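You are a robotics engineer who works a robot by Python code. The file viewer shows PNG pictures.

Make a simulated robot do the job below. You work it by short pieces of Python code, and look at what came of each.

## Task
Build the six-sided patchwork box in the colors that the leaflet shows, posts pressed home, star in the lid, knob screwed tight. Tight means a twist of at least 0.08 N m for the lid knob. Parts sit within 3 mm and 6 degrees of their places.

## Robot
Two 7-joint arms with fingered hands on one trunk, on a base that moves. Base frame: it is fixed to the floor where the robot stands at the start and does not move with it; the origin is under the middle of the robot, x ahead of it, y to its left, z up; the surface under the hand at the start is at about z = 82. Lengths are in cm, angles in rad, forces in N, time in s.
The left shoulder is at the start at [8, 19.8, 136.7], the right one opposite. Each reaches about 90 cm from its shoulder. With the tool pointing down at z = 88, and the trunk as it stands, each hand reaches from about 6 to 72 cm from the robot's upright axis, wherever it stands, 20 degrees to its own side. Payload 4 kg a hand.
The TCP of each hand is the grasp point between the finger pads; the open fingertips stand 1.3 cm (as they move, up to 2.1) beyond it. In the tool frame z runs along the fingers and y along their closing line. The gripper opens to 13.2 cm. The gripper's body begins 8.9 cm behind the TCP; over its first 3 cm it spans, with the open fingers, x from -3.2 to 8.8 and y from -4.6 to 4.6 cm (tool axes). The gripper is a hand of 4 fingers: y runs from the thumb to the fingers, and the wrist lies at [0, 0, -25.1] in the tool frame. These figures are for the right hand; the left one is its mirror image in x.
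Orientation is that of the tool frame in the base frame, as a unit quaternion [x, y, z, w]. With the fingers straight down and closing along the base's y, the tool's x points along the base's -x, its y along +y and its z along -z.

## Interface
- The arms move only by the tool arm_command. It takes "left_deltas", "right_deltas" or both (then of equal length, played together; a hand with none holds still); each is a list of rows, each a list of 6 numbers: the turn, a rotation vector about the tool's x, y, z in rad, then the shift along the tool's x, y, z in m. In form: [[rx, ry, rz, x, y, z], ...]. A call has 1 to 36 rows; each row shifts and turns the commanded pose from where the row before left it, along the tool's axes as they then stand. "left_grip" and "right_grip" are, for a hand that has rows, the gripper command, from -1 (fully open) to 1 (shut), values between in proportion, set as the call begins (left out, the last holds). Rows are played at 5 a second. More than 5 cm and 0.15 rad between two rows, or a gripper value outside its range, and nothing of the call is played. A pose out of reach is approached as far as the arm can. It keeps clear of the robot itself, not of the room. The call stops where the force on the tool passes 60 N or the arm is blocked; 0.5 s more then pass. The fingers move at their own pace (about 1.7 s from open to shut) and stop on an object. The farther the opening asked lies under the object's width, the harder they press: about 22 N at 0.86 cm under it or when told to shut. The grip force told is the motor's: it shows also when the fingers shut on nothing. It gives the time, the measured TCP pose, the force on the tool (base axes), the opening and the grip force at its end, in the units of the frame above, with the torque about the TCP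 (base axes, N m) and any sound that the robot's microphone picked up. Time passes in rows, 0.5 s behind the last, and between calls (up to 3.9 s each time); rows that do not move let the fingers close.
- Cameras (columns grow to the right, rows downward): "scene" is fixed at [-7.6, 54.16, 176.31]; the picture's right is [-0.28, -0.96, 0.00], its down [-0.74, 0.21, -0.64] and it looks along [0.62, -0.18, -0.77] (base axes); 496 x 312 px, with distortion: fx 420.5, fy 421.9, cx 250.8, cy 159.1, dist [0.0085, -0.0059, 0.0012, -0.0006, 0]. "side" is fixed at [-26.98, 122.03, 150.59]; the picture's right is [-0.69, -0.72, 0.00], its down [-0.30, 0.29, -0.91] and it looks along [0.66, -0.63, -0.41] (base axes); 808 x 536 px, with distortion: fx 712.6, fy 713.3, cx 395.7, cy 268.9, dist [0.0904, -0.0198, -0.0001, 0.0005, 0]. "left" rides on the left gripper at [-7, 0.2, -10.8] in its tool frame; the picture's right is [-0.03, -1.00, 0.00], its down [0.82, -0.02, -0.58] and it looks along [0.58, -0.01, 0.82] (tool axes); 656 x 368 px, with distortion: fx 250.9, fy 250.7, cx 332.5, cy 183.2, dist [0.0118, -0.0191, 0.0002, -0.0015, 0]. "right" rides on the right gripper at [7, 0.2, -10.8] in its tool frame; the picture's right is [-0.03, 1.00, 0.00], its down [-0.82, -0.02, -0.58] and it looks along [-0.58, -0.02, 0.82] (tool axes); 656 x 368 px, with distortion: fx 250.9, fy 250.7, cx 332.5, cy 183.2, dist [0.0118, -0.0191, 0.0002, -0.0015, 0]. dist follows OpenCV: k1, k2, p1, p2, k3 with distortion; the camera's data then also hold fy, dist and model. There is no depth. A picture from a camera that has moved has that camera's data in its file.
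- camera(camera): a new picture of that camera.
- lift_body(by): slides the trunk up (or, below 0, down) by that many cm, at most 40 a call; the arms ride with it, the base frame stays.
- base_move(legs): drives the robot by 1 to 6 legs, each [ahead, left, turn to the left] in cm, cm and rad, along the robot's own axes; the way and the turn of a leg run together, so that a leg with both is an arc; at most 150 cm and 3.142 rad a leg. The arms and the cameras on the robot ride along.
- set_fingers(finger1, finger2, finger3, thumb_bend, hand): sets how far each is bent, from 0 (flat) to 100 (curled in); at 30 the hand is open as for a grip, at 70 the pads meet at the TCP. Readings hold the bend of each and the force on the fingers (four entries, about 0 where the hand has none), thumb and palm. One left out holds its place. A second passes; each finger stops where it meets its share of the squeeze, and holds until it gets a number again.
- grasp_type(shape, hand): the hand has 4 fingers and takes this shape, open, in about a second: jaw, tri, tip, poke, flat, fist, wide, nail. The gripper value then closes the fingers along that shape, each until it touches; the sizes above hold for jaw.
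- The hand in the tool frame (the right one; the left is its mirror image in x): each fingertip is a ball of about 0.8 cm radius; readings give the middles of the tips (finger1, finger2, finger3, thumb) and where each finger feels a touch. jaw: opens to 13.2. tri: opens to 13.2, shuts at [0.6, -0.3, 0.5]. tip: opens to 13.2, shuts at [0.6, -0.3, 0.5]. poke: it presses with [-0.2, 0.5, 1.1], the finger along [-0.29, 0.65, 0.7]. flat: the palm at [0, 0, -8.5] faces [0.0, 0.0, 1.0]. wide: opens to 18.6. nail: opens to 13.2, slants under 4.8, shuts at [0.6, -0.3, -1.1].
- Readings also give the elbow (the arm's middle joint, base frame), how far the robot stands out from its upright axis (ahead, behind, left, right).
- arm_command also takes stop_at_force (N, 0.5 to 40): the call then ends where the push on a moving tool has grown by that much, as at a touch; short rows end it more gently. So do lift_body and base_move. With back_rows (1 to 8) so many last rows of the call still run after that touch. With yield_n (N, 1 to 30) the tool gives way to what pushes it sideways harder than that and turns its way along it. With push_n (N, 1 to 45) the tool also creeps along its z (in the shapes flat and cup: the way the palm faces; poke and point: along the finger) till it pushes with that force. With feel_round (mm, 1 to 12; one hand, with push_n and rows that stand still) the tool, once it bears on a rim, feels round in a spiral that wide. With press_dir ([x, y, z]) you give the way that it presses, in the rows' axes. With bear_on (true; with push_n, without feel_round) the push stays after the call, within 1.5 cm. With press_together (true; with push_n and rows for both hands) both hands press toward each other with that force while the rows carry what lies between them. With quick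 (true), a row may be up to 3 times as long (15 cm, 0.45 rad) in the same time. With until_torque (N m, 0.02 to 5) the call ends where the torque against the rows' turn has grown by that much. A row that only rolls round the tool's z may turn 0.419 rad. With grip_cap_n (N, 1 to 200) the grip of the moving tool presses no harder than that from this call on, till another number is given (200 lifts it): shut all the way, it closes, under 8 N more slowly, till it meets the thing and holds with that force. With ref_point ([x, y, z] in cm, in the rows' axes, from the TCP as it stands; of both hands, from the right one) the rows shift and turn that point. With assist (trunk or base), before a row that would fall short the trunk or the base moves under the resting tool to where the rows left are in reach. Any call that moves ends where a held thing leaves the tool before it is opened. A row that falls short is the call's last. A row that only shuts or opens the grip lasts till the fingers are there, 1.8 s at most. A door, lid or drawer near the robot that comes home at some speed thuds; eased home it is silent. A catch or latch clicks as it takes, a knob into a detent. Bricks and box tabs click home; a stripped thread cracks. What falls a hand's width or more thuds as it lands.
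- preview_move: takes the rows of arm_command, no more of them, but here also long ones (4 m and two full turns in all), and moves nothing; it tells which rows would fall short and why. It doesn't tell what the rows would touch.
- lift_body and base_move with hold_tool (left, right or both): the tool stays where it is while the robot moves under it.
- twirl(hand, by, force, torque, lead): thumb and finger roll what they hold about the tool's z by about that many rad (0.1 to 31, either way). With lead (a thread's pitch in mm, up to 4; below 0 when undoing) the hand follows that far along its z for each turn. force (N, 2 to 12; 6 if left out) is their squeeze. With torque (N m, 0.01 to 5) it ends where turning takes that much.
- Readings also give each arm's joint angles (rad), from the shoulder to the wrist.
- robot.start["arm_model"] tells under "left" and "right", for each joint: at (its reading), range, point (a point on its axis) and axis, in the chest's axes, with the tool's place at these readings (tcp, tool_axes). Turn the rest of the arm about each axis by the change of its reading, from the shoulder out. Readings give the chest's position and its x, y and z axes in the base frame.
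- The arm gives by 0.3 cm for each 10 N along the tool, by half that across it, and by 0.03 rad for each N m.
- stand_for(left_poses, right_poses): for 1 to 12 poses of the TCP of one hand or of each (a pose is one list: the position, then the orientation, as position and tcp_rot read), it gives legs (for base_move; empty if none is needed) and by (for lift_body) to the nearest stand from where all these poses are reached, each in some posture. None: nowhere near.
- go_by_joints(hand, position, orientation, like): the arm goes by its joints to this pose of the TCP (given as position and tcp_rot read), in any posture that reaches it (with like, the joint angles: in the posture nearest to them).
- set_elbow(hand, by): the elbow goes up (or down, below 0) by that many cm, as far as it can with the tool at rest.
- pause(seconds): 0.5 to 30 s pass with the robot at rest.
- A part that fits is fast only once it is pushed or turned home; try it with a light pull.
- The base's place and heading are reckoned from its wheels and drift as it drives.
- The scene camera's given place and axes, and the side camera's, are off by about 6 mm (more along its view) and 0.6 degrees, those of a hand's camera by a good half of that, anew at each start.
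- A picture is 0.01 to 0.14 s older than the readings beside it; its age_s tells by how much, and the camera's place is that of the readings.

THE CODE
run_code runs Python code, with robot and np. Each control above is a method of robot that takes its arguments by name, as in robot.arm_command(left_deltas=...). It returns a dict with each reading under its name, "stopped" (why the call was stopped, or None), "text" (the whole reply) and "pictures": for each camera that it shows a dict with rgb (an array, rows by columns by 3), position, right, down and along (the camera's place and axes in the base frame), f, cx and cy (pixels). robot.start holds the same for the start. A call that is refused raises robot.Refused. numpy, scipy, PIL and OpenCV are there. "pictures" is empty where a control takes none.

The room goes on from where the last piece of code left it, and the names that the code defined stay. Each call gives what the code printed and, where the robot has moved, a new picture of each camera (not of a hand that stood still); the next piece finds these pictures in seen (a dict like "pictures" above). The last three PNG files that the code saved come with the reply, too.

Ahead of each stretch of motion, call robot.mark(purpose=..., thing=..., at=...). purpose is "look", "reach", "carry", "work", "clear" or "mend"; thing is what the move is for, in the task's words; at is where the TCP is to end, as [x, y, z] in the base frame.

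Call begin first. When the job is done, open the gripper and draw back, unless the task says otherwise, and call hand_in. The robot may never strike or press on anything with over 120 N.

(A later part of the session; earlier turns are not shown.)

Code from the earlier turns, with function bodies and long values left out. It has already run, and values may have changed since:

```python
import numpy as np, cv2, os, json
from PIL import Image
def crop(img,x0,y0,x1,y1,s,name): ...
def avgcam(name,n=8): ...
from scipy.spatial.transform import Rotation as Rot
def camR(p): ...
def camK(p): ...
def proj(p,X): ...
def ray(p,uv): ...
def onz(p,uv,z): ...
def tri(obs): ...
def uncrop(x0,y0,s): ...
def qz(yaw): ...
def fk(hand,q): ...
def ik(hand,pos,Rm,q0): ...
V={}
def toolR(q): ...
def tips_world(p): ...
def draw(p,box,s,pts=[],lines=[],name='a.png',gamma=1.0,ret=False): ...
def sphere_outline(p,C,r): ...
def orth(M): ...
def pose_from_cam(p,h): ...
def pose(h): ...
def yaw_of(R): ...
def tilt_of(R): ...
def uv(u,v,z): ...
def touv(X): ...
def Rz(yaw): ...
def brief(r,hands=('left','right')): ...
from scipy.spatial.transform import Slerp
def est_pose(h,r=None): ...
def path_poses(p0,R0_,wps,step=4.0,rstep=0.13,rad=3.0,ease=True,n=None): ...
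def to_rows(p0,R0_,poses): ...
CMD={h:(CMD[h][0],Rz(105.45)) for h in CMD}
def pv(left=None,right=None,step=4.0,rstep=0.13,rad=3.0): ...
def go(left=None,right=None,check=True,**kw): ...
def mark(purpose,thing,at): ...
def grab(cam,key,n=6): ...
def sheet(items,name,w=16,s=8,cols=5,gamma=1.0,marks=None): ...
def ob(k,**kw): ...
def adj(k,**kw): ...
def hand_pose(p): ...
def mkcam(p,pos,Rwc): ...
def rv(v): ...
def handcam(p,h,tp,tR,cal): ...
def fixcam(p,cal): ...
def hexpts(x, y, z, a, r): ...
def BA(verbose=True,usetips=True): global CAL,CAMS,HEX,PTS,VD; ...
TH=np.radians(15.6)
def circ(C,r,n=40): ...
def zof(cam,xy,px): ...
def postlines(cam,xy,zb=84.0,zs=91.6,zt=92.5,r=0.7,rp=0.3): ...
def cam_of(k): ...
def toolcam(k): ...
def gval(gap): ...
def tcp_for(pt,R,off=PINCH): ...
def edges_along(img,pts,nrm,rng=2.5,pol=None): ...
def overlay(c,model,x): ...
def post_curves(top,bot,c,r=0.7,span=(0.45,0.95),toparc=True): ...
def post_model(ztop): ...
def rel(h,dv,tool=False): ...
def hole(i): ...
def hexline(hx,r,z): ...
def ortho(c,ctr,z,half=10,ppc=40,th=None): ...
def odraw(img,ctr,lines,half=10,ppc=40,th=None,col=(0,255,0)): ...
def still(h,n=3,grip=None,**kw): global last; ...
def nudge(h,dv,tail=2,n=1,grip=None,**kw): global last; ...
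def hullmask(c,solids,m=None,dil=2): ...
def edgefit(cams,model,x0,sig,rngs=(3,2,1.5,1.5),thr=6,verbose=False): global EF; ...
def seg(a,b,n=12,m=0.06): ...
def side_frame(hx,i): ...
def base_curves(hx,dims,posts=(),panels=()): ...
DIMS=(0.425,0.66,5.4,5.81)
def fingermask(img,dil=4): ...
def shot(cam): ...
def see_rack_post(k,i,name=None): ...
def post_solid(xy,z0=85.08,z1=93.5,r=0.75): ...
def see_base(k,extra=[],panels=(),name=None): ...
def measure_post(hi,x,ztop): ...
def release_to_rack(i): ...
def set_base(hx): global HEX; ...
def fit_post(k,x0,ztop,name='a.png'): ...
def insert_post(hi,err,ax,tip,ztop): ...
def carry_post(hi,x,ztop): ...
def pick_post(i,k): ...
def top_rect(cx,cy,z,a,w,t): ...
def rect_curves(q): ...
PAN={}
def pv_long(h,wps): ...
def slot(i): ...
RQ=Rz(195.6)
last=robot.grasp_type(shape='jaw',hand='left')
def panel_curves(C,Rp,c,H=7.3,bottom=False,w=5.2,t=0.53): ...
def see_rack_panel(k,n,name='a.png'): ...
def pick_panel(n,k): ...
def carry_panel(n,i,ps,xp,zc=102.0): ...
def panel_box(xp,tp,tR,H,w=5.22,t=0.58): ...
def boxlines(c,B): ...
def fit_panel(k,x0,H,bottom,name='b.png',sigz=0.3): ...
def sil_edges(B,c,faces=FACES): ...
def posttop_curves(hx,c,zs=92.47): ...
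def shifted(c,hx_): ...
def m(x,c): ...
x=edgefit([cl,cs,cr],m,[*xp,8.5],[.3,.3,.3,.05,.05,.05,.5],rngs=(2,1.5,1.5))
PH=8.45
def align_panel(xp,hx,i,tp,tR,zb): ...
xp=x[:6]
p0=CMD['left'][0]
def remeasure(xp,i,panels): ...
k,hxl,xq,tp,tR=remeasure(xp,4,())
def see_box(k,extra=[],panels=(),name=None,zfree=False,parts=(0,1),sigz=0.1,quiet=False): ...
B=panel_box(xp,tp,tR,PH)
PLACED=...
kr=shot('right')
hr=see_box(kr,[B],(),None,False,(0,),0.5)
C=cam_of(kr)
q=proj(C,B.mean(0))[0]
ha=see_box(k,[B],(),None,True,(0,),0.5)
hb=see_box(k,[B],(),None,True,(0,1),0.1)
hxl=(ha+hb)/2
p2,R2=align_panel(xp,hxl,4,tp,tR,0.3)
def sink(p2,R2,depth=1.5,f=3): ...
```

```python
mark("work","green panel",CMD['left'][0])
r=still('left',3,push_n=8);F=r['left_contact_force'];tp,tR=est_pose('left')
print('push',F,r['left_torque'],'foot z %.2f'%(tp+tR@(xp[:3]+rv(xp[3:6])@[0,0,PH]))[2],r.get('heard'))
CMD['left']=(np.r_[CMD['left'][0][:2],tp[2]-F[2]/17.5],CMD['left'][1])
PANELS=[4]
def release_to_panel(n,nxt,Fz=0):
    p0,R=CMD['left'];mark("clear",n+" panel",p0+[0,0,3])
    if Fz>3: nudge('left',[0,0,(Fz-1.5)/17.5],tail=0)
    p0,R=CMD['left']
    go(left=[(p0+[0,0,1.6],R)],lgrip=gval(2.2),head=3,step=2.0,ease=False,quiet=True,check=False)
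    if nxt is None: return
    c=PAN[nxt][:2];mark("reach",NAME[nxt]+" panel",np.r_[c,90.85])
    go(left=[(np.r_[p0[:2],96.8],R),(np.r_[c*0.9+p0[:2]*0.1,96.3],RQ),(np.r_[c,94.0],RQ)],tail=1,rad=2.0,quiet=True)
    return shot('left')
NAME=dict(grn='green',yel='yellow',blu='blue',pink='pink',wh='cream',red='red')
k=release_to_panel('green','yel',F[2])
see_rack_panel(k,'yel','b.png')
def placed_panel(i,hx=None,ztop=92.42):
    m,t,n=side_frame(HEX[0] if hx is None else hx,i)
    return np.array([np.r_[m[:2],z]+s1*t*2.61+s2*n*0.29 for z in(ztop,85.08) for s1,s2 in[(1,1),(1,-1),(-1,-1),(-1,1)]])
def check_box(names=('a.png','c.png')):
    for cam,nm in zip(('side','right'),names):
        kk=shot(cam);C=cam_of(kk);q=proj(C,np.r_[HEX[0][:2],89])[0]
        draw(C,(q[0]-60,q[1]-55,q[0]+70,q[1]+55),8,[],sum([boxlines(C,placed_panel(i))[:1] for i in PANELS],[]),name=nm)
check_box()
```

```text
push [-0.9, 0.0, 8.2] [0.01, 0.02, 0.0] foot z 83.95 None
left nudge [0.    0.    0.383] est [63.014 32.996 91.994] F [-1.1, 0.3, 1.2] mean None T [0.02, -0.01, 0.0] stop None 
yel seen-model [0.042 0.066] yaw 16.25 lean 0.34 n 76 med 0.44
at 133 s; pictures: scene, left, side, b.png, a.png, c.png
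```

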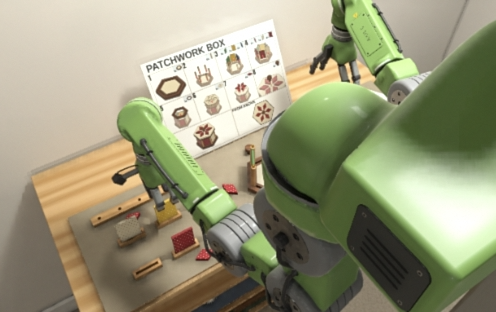

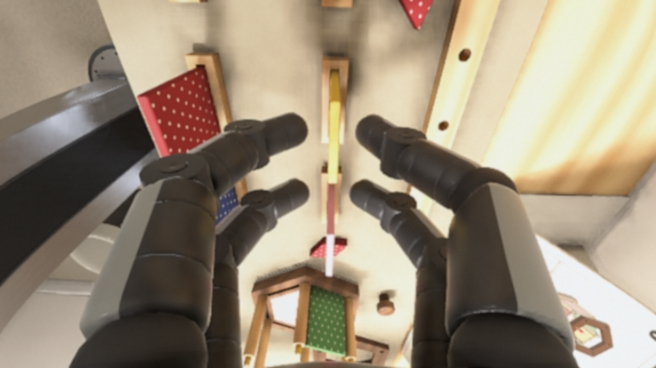

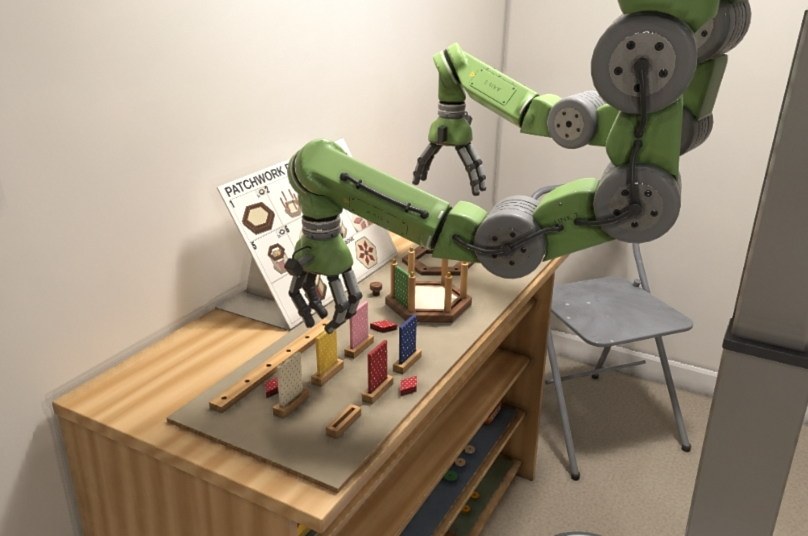

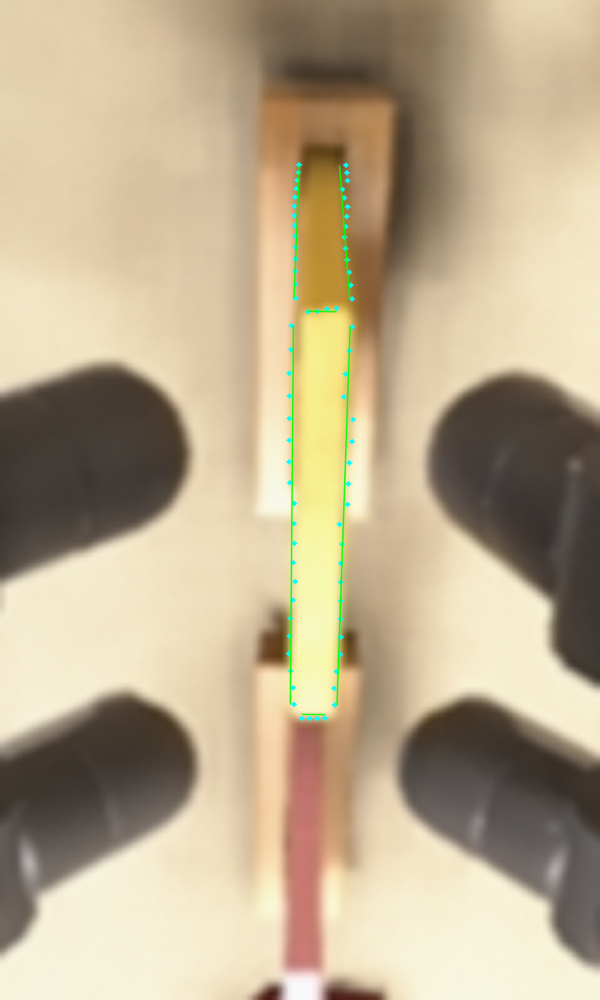

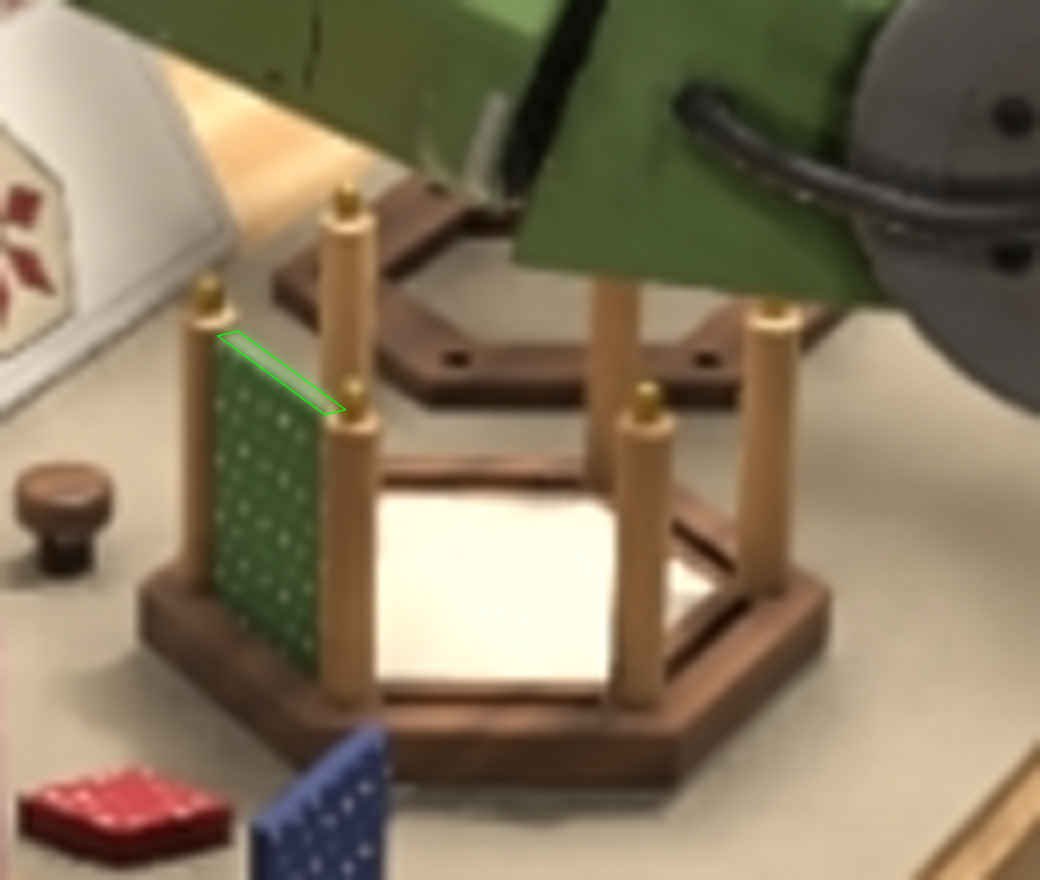

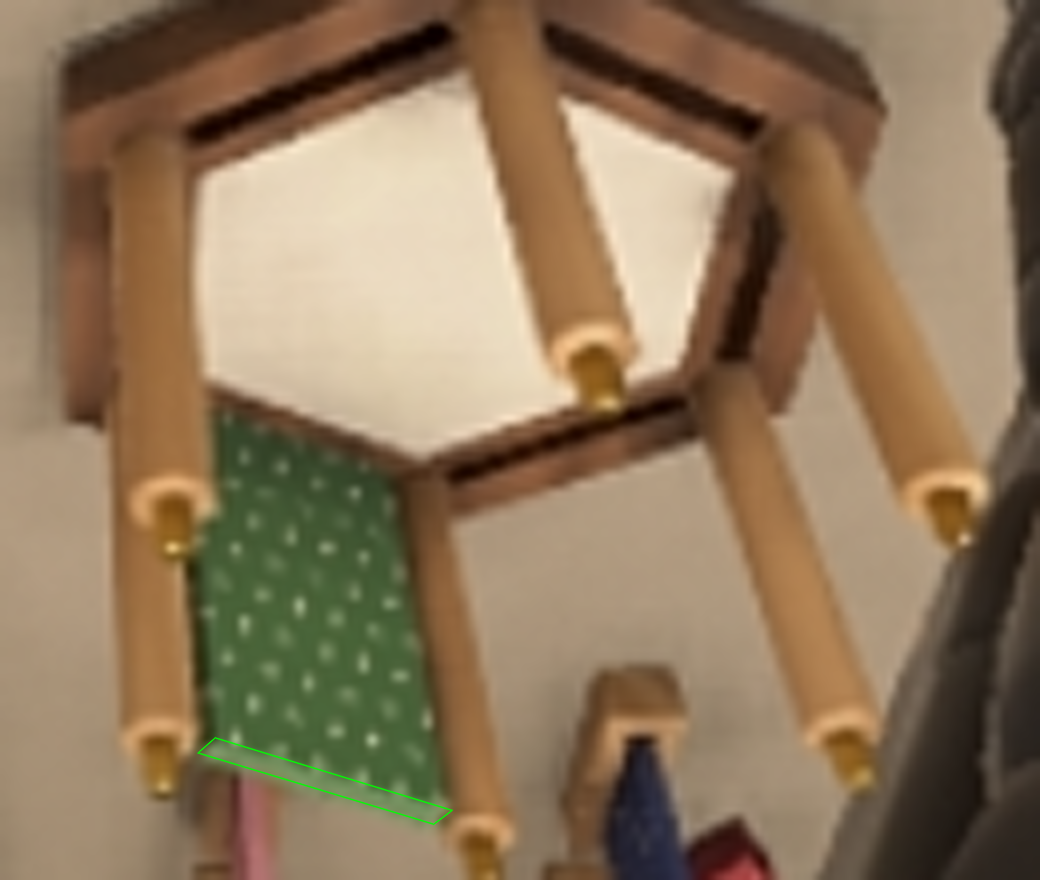

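```python
def pick_panel(n,k):
    x=see_rack_panel(k,n,None);tp,tR=hand_pose(V[k])
    want=tcp_for([*x[:2],90.35],tR,np.array([0,0.0,0.5]));dl=want-tp;print('move',dl)
    assert np.abs(dl[:2]).max()<0.5
    p,R=CMD['left'];g=p+dl
    R2=rv([0,0,0.5*(x[2]+TH)+np.pi-np.radians(yaw_of(tR))])@R
    go(left=[(np.r_[g[:2],p[2]-1.0],R2),(g,R2)],step=1.6,rad=0.5,tail=1,quiet=True)
    k=shot('left');x=see_rack_panel(k,n,None);tp,tR=hand_pose(V[k])
    a=tR.T@(np.r_[x[:2],91.54]-tp);print('panel top in tool',a,'F',last['left_contact_force'])
    if abs(a[1])>0.16 or abs(a[0])>0.3:
        go(left=[rel('left',[a[0],a[1],0],True)],quiet=True,check=False);a[:2]=0
    r=still('left',1,grip=1.0,grip_cap_n=11)
    ff=r['left_finger forces']
    if min(ff[0],ff[1],ff[2],ff[4])<3: r=still('left',3,grip=1.0)
    ff=r['left_finger forces']
    print('gap',r['left_finger_gap'],ff,r['left_touch'],r['left_contact_force'],r['time_s'])
    assert min(ff[0],ff[1],ff[2],ff[4])>2
    return np.array([a[0],0.0,a[2]-0.1,0,0,0])
def carry_panel(n,i,ps,xp,zc=101.9):
    m,a=slot(i);ps=a+180*np.round((ps-a)/180)
    R2=Rz(ps);off=xp[:3]+[0,0,PH]
    hv=np.r_[(m-R2@off)[:2],zc];p0,R=CMD['left']
    mark("carry",NAME[n]+" panel",hv-[0,0,10.3])
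    go(left=[(p0+[0,0,1.5],R),(np.r_[p0[:2],100.8],R),(np.r_[0.55*p0[:2]+0.45*hv[:2],zc+0.3],Slerp([0,1],Rot.from_matrix([R,R2]))(0.5).as_matrix()),(hv,R2)],rad=1.5,step=3.5,tail=1,quiet=True)
    print('gap',last['left_finger_gap'],last['left_finger forces'],last['left_touch'],last['left_contact_force'])
    k=shot('left');xp=fit_panel(k,xp,PH,True);tp,tR=hand_pose(V[k])
    B=panel_box(xp,tp,tR,PH)
    hx=see_box(k,[B]+[placed_panel(j) for j in PANELS],PANELS,'a.png',True)
    kr=shot('right');ks=shot('side');T=[]
    for kk in(ks,kr):
        C=cam_of(kk);q=proj(C,B.mean(0))[0]
        C['rgb']=cv2.copyMakeBorder(C['rgb'],0,100,0,0,cv2.BORDER_CONSTANT)
        T.append(draw(C,(round(q[0])-35,round(q[1])-45,round(q[0])+35,round(q[1])+40),8,[],boxlines(C,B),ret=True))
    Image.fromarray(np.hstack(T)).save('c.png')
    return xp,align_panel(xp,hx,i,tp,tR,0.5)
xp=pick_panel('yel',k)
xp,(p2,R2)=carry_panel('yel',5,195.6,xp)
```

```text
yel seen-model [0.042 0.066] yaw 16.25 lean 0.34 n 76 med 0.44
move [ 0.202 -0.05  -3.344]
yel seen-model [0.126 0.024] yaw 15.24 lean 0.75 n 76 med 0.28
panel top in tool [-0.037 -0.087 -0.813] F [0.2, 0.2, -0.5]
gap 0.07 [10.8, 10.2, 10.2, 0.0, 11.0, 0.0] [[-1.72, 0.36, 0.47], [1.77, 0.42, 0.51], [1.79, -0.19, 0.51], [-1.74, -0.22, 0.47]] [-0.4, -0.8, -0.6] 135.6
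gap 0.08 [10.6, 10.1, 10.0, 0.1, 10.4, 0.0] [[-1.79, 0.28, 0.52], [1.77, 0.35, 0.43], [1.75, -0.23, 0.5], [-1.78, -0.38, 0.47]] [-0.8, -0.5, 1.0]
panel in tool [-0.103  0.038 -0.989] rot deg [ 0.655 -0.183 -0.16 ] n 81 med 0.19 rows [np.float64(124.77931561774489), np.float64(219.72524027680862), np.float64(75.35118029199478)]
box seen-model [-0.008  0.072] dz 0.16 dyaw -0.29 n 232 med 0.30
foot->slot along 0.070 across 0.004, height 9.33, turn deg [-0.629  0.112  0.669]
at 139 s; pictures: scene, left, side, b.png, a.png, c.png
```

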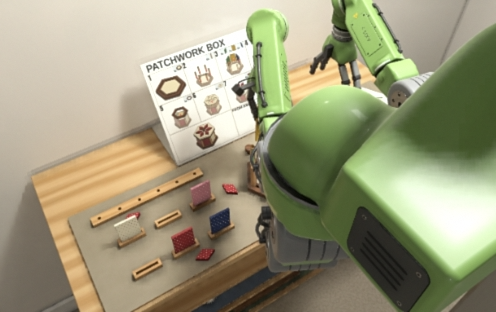

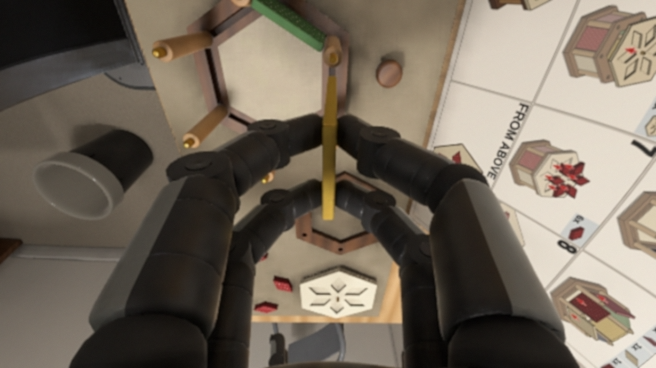

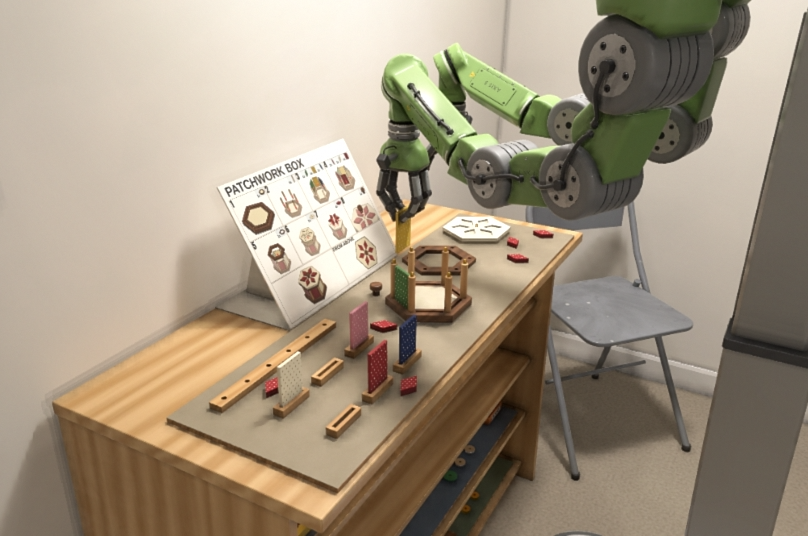

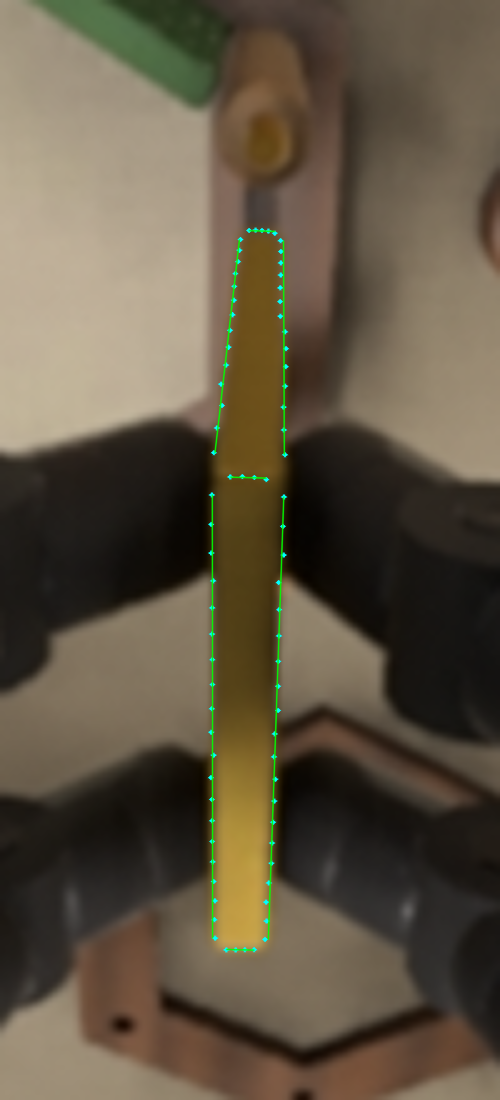

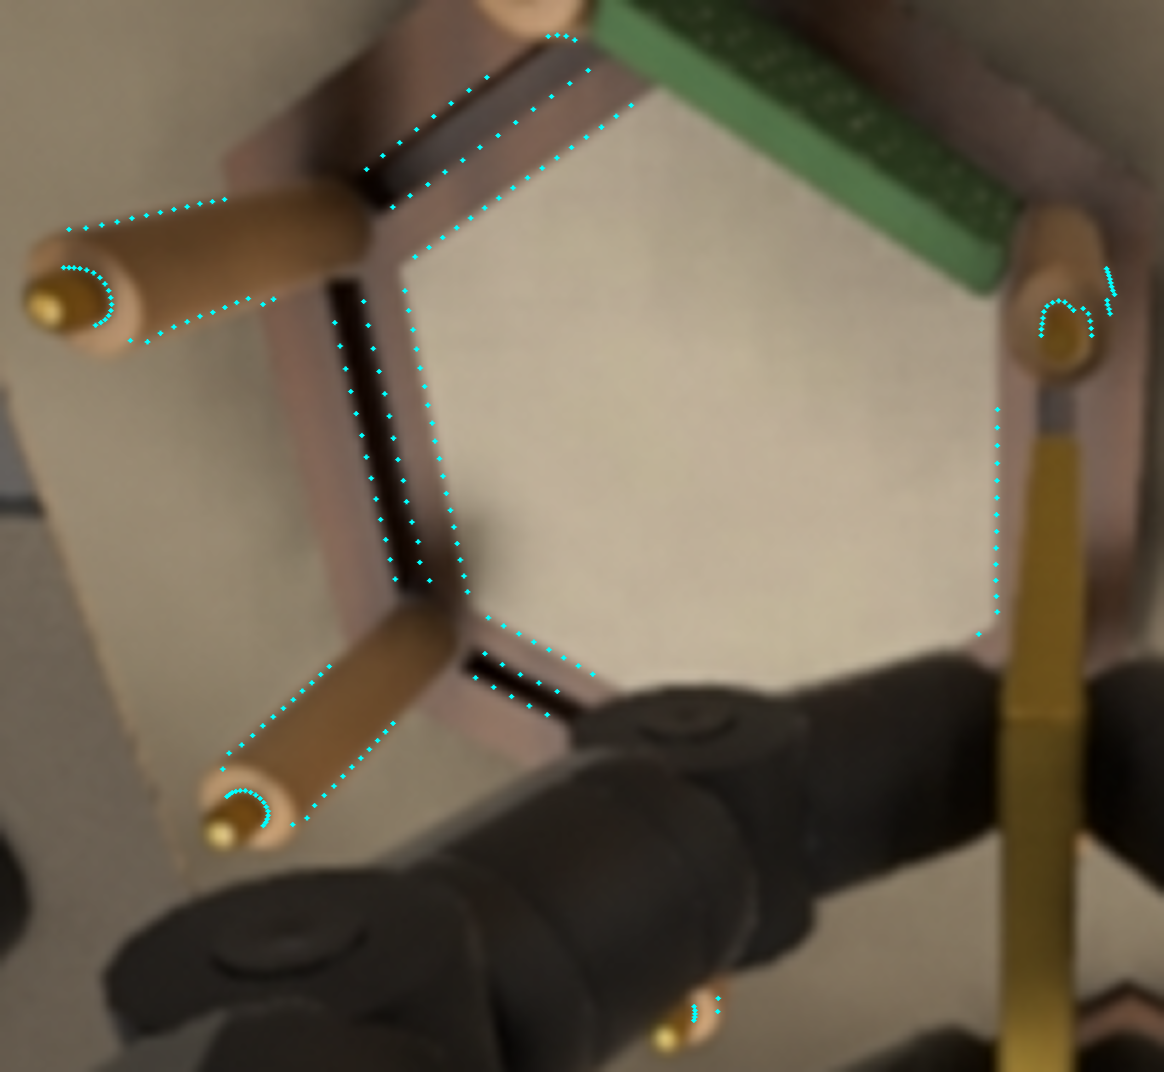

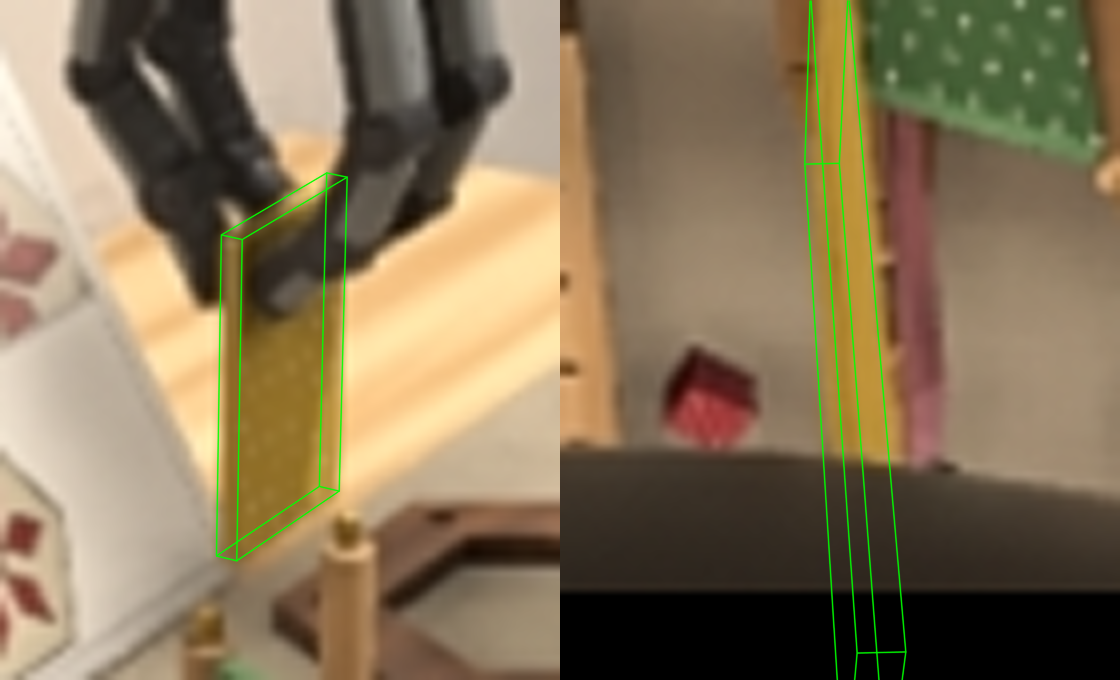

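```python
def set_panel(n,i,p2,R2):
    p0=CMD['left'][0]
    r=go(left=[(np.r_[p2[:2],p0[2]-0.6],R2),(p2,R2)],step=0.6,rad=0.1,ease=False,stop_at_force=3,quiet=True)
    assert not r['stopped'],r['stopped']
    k=shot('left');tp,tR=hand_pose(V[k]);B=panel_box(xp,tp,tR,PH);ex=[B]+[placed_panel(j) for j in PANELS]
    ha=see_box(k,ex,PANELS,None,True,(0,),0.15);na=EF['n'];hb=see_box(k,ex,PANELS,'a.png',True,(0,1),0.1)
    align_panel(xp,ha,i,tp,tR,0.3);align_panel(xp,hb,i,tp,tR,0.3)
    hx=(ha+hb)/2 if na>80 else hb
    p2,R2=align_panel(xp,hx,i,tp,tR,0.3)
    assert np.abs(p2-CMD['left'][0])[:2].max()<0.3
    z=sink(p2,R2)
    assert z<84.45,'not in the slot'
    mark("work",NAME[n]+" panel",CMD['left'][0])
    r=still('left',2,push_n=5);F=r['left_contact_force'];tp,tR=est_pose('left')
    print('push',F,r['left_torque'],'foot z %.2f'%(tp+tR@(xp[:3]+rv(xp[3:6])@[0,0,PH]))[2],r.get('heard'))
    CMD['left']=(np.r_[CMD['left'][0][:2],tp[2]-F[2]/17.5],CMD['left'][1])
    PANELS.append(i);return F[2]
Fz=set_panel('yel',5,p2,R2)
```

```text
box seen-model [-0.027  0.011] dz 0.00 dyaw -0.14 n 103 med 0.17
box seen-model [0.041 0.053] dz 0.14 dyaw 0.03 n 200 med 0.28
foot->slot along 0.045 across -0.037, height 0.72, turn deg [ 0.109  0.089 -0.455]
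foot->slot along 0.004 across -0.113, height 0.58, turn deg [ 0.109  0.09  -0.625]
foot->slot along 0.025 across -0.075, height 0.65, turn deg [ 0.109  0.089 -0.54 ]
stop stopped in row 8 (left hand): the force on the tool changed by as much as was asked; the commanded pose now lies on the row's line, as far along as the tool got foot z 84.07 F [0.1, 0.0, 1.1] T [0.02, 0.0, 0.0] 
push [0.1, 0.8, 4.4] [0.03, 0.05, 0.01] foot z 84.00 None
at 146 s; pictures: scene, left, side, a.png
```

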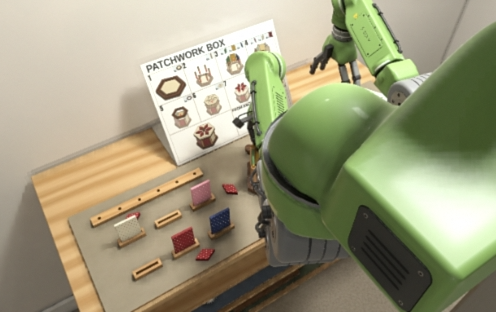

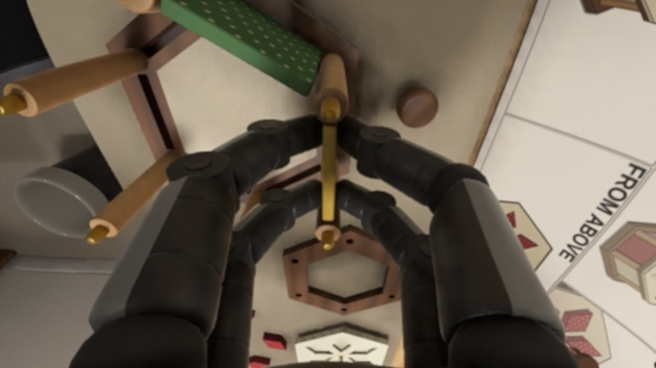

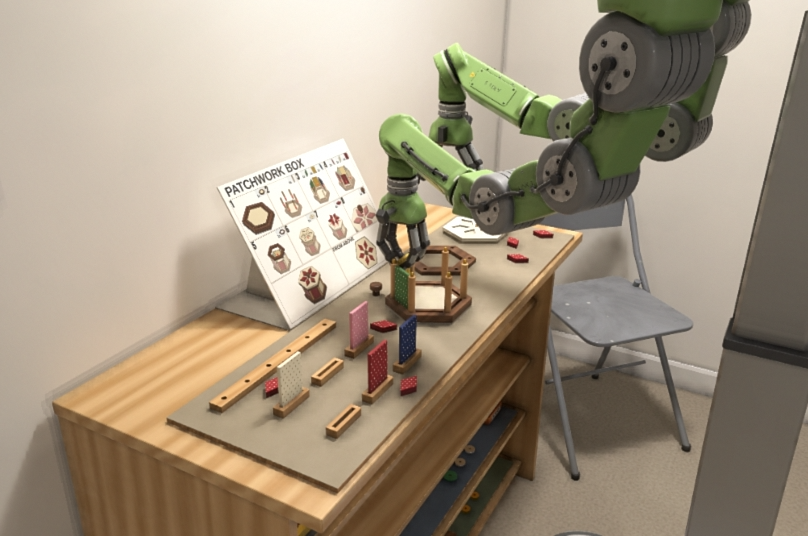

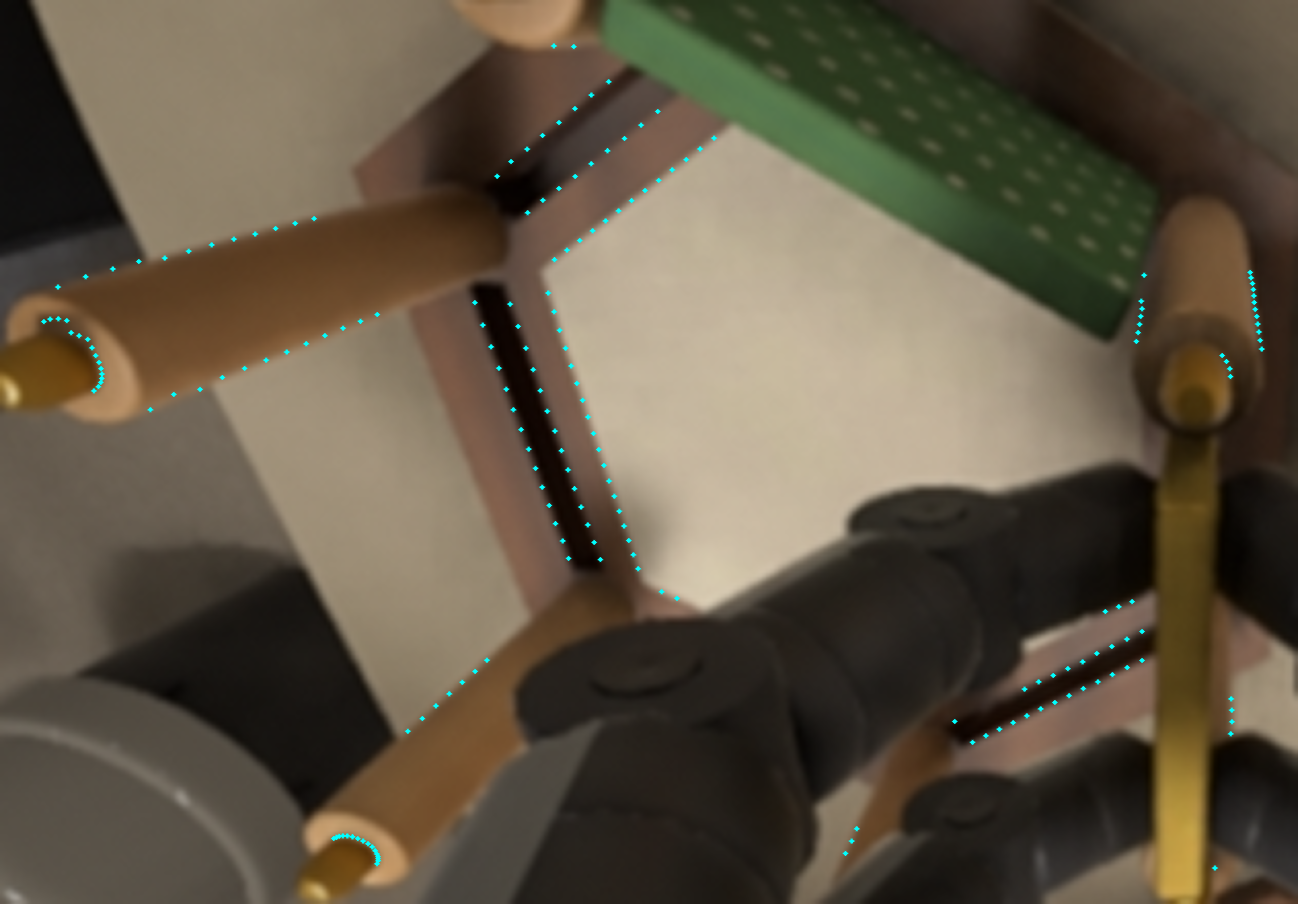

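```python
k=release_to_panel('yellow','blu',Fz)
xp=pick_panel('blu',k)
xp,(p2,R2)=carry_panel('blu',0,135.6,xp)
```

```text
left nudge [0.    0.    0.166] est [67.291 28.611 91.448] F [-0.5, -0.2, 2.7] mean None T [0.02, -0.02, -0.04] stop None 
blu seen-model [0.173 0.051] yaw 15.72 lean 0.17 n 76 med 0.20
move [ 0.155  0.033 -3.163]
blu seen-model [ 0.144 -0.026] yaw 15.39 lean 0.36 n 76 med 0.20
panel top in tool [-0.028 -0.092 -0.657] F [-0.5, 0.8, -0.3]
gap 0.19 [7.9, 6.7, 6.8, 0.0, 7.9, 0.0] [[-1.84, 0.19, 0.47], [1.81, 0.31, 0.46], [1.82, -0.26, 0.5], [-1.76, -0.38, 0.51]] [0.6, 0.6, -0.6] 154.6
gap 0.24 [10.4, 9.3, 9.3, 0.1, 10.4, 0.0] [[-1.73, 0.15, 0.56], [1.75, 0.32, 0.5], [1.73, -0.27, 0.54], [-1.73, -0.43, 0.52]] [0.2, 0.1, -1.0]
panel in tool [-0.177 -0.052 -0.933] rot deg [ 0.645  0.714 -0.279] n 43 med 0.15 rows [np.float64(125.2339889687542), np.float64(218.3001796290908), np.float64(76.69690854578994)]
box seen-model [ 0.017 -0.046] dz 0.06 dyaw -0.39 n 220 med 0.35
foot->slot along -0.107 across 0.227, height 9.33, turn deg [-0.767 -1.061  0.527]
at 158 s; pictures: scene, left, side, b.png, a.png, c.png
```

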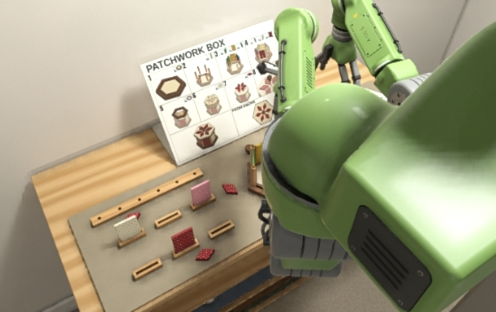

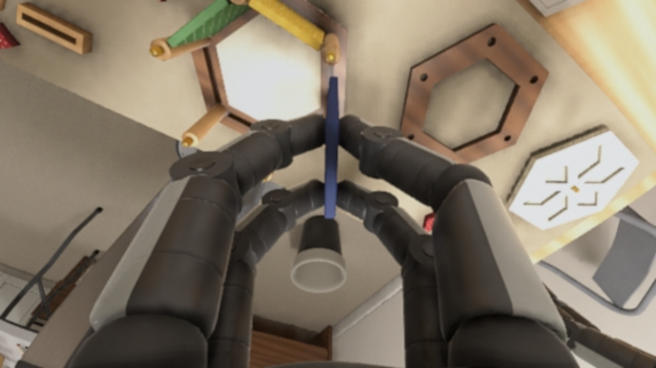

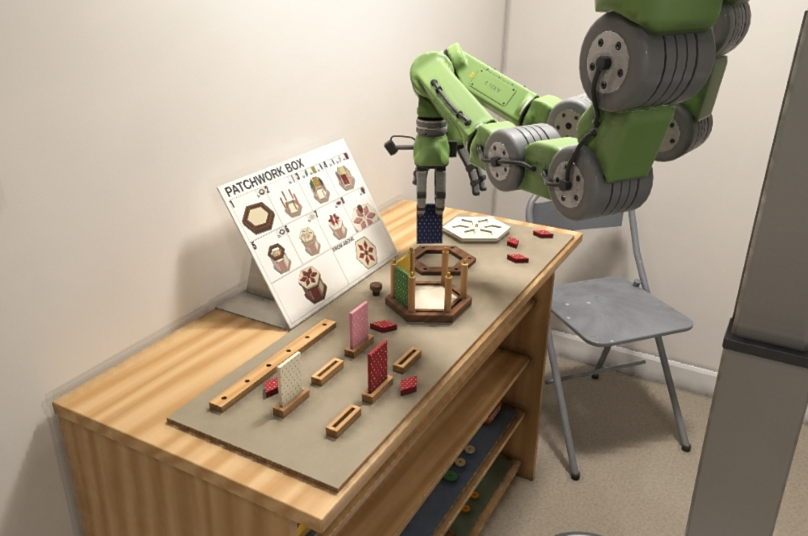

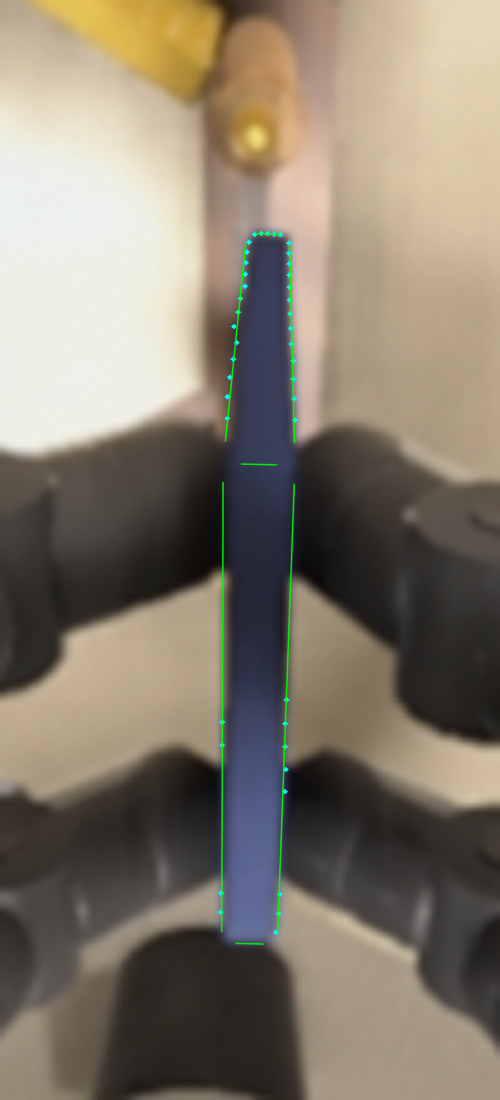

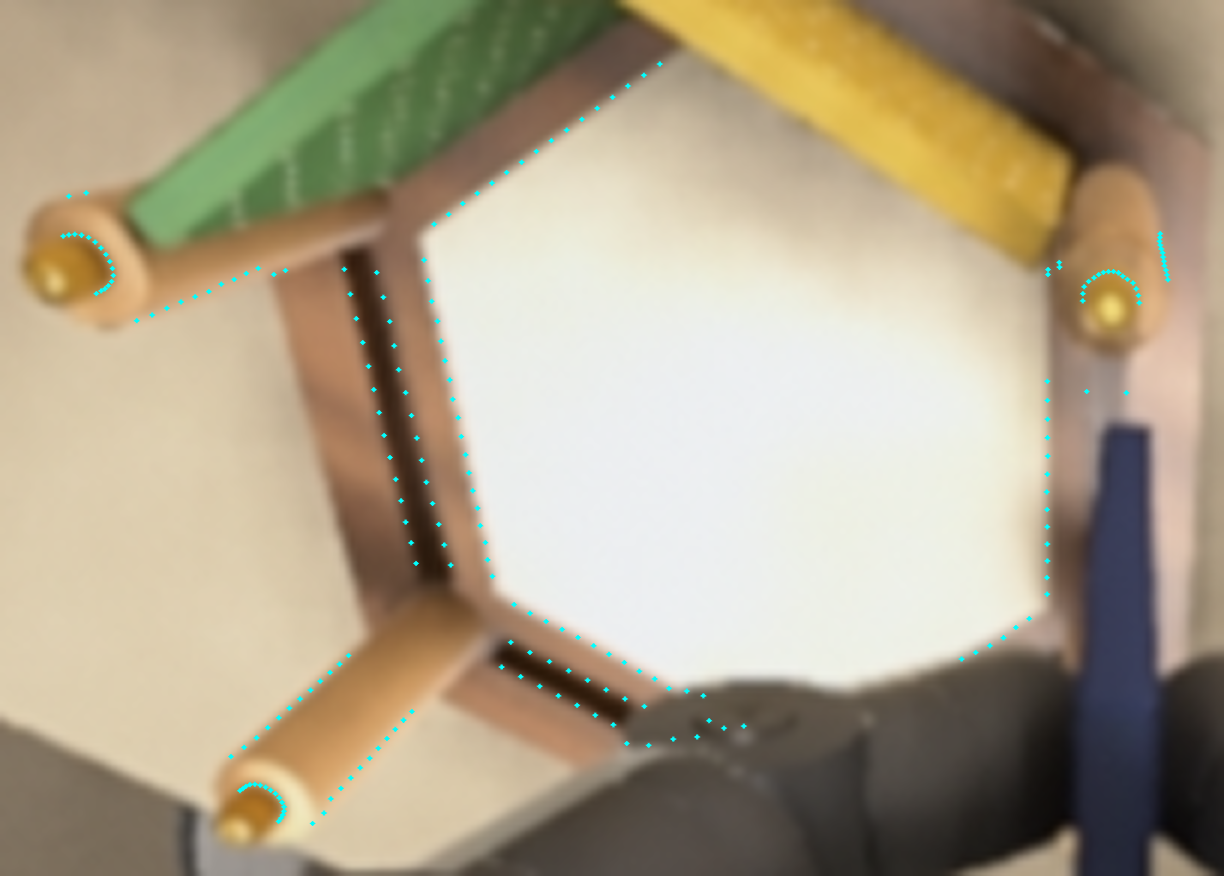

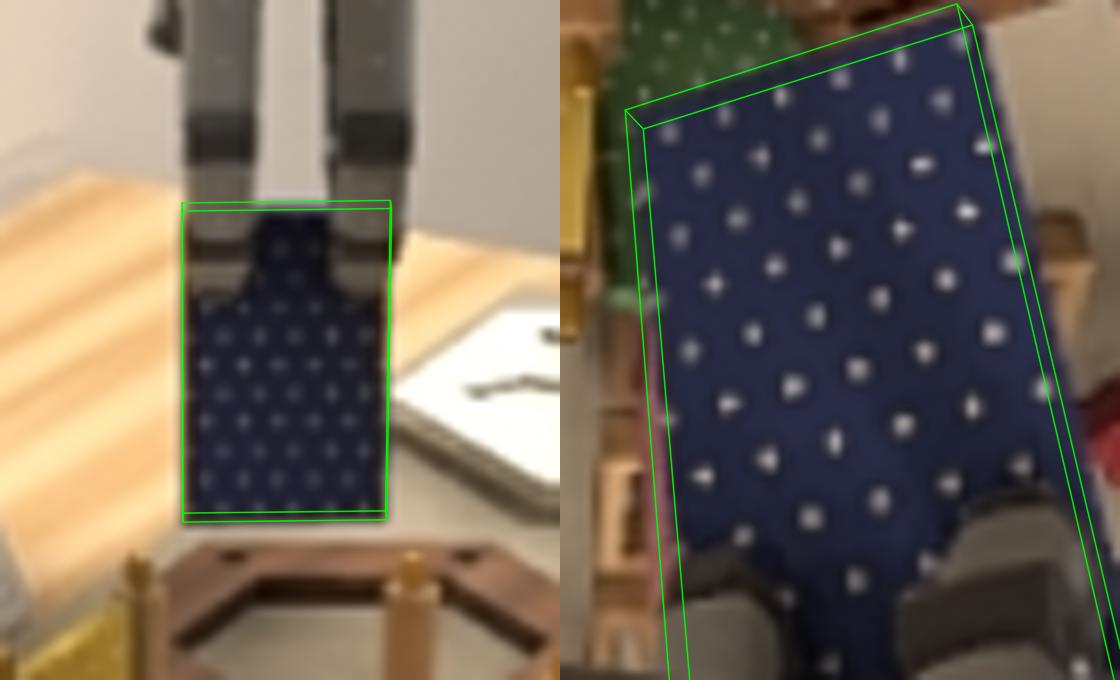

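```python
Fz=set_panel('blu',0,p2,R2)
k=release_to_panel('blue','pink',Fz)
xp=pick_panel('pink',k)
xp,(p2,R2)=carry_panel('pink',3,135.6,xp)
```

```text
box seen-model [-0.003  0.05 ] dz 0.02 dyaw -0.15 n 89 med 0.17
box seen-model [0.078 0.026] dz 0.15 dyaw 0.07 n 186 med 0.29
foot->slot along 0.132 across 0.046, height 0.55, turn deg [ 0.124  0.225 -0.054]
foot->slot along 0.068 across -0.028, height 0.41, turn deg [ 0.123  0.225 -0.271]
foot->slot along 0.100 across 0.009, height 0.48, turn deg [ 0.124  0.225 -0.163]
stop stopped in row 7 (left hand): the force on the tool changed by as much as was asked; the commanded pose now lies on the row's line, as far along as the tool got foot z 84.15 F [0.0, 0.5, 1.9] T [0.02, -0.04, -0.01] 
push [1.2, 1.0, 4.4] [0.01, 0.0, -0.01] foot z 84.06 None
left nudge [0.    0.    0.166] est [65.441 22.796 91.584] F [1.1, 1.3, 2.4] mean None T [0.03, 0.0, 0.0] stop None 
pink seen-model [ 0.059 -0.   ] yaw 15.88 lean 0.17 n 76 med 0.25
move [ 0.02  -0.03  -3.241]
pink seen-model [0.035 0.013] yaw 15.45 lean 0.61 n 76 med 0.31
panel top in tool [-0.1   -0.022 -0.788] F [0.6, -0.1, -0.7]
gap 0.1 [11.1, 10.1, 9.5, 0.1, 11.7, 0.1] [[-1.86, 0.37, 0.55], [1.79, 0.23, 0.43], [1.87, -0.41, 0.57], [-1.87, -0.33, 0.51]] [-0.2, 0.7, 0.6] 174.2
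gap 0.09 [11.8, 9.1, 9.0, 0.0, 12.0, 0.0] [[-1.9, 0.3, 0.49], [1.77, 0.18, 0.58], [1.95, -0.41, 0.47], [-1.78, -0.29, 0.44]] [0.4, -0.8, -0.5]
panel in tool [-0.166 -0.061 -0.306] rot deg [-0.09  -0.787 -1.54 ] n 73 med 0.14 rows [np.float64(117.56659888149849), np.float64(217.26979976389043), np.float64(71.28134729606312)]
box seen-model [0.094 0.076] dz -0.01 dyaw 0.14 n 170 med 0.32
foot->slot along 0.189 across 0.011, height 8.73, turn deg [0.078 0.233 1.522]
at 177 s; pictures: scene, left, side, b.png, a.png, c.png
```

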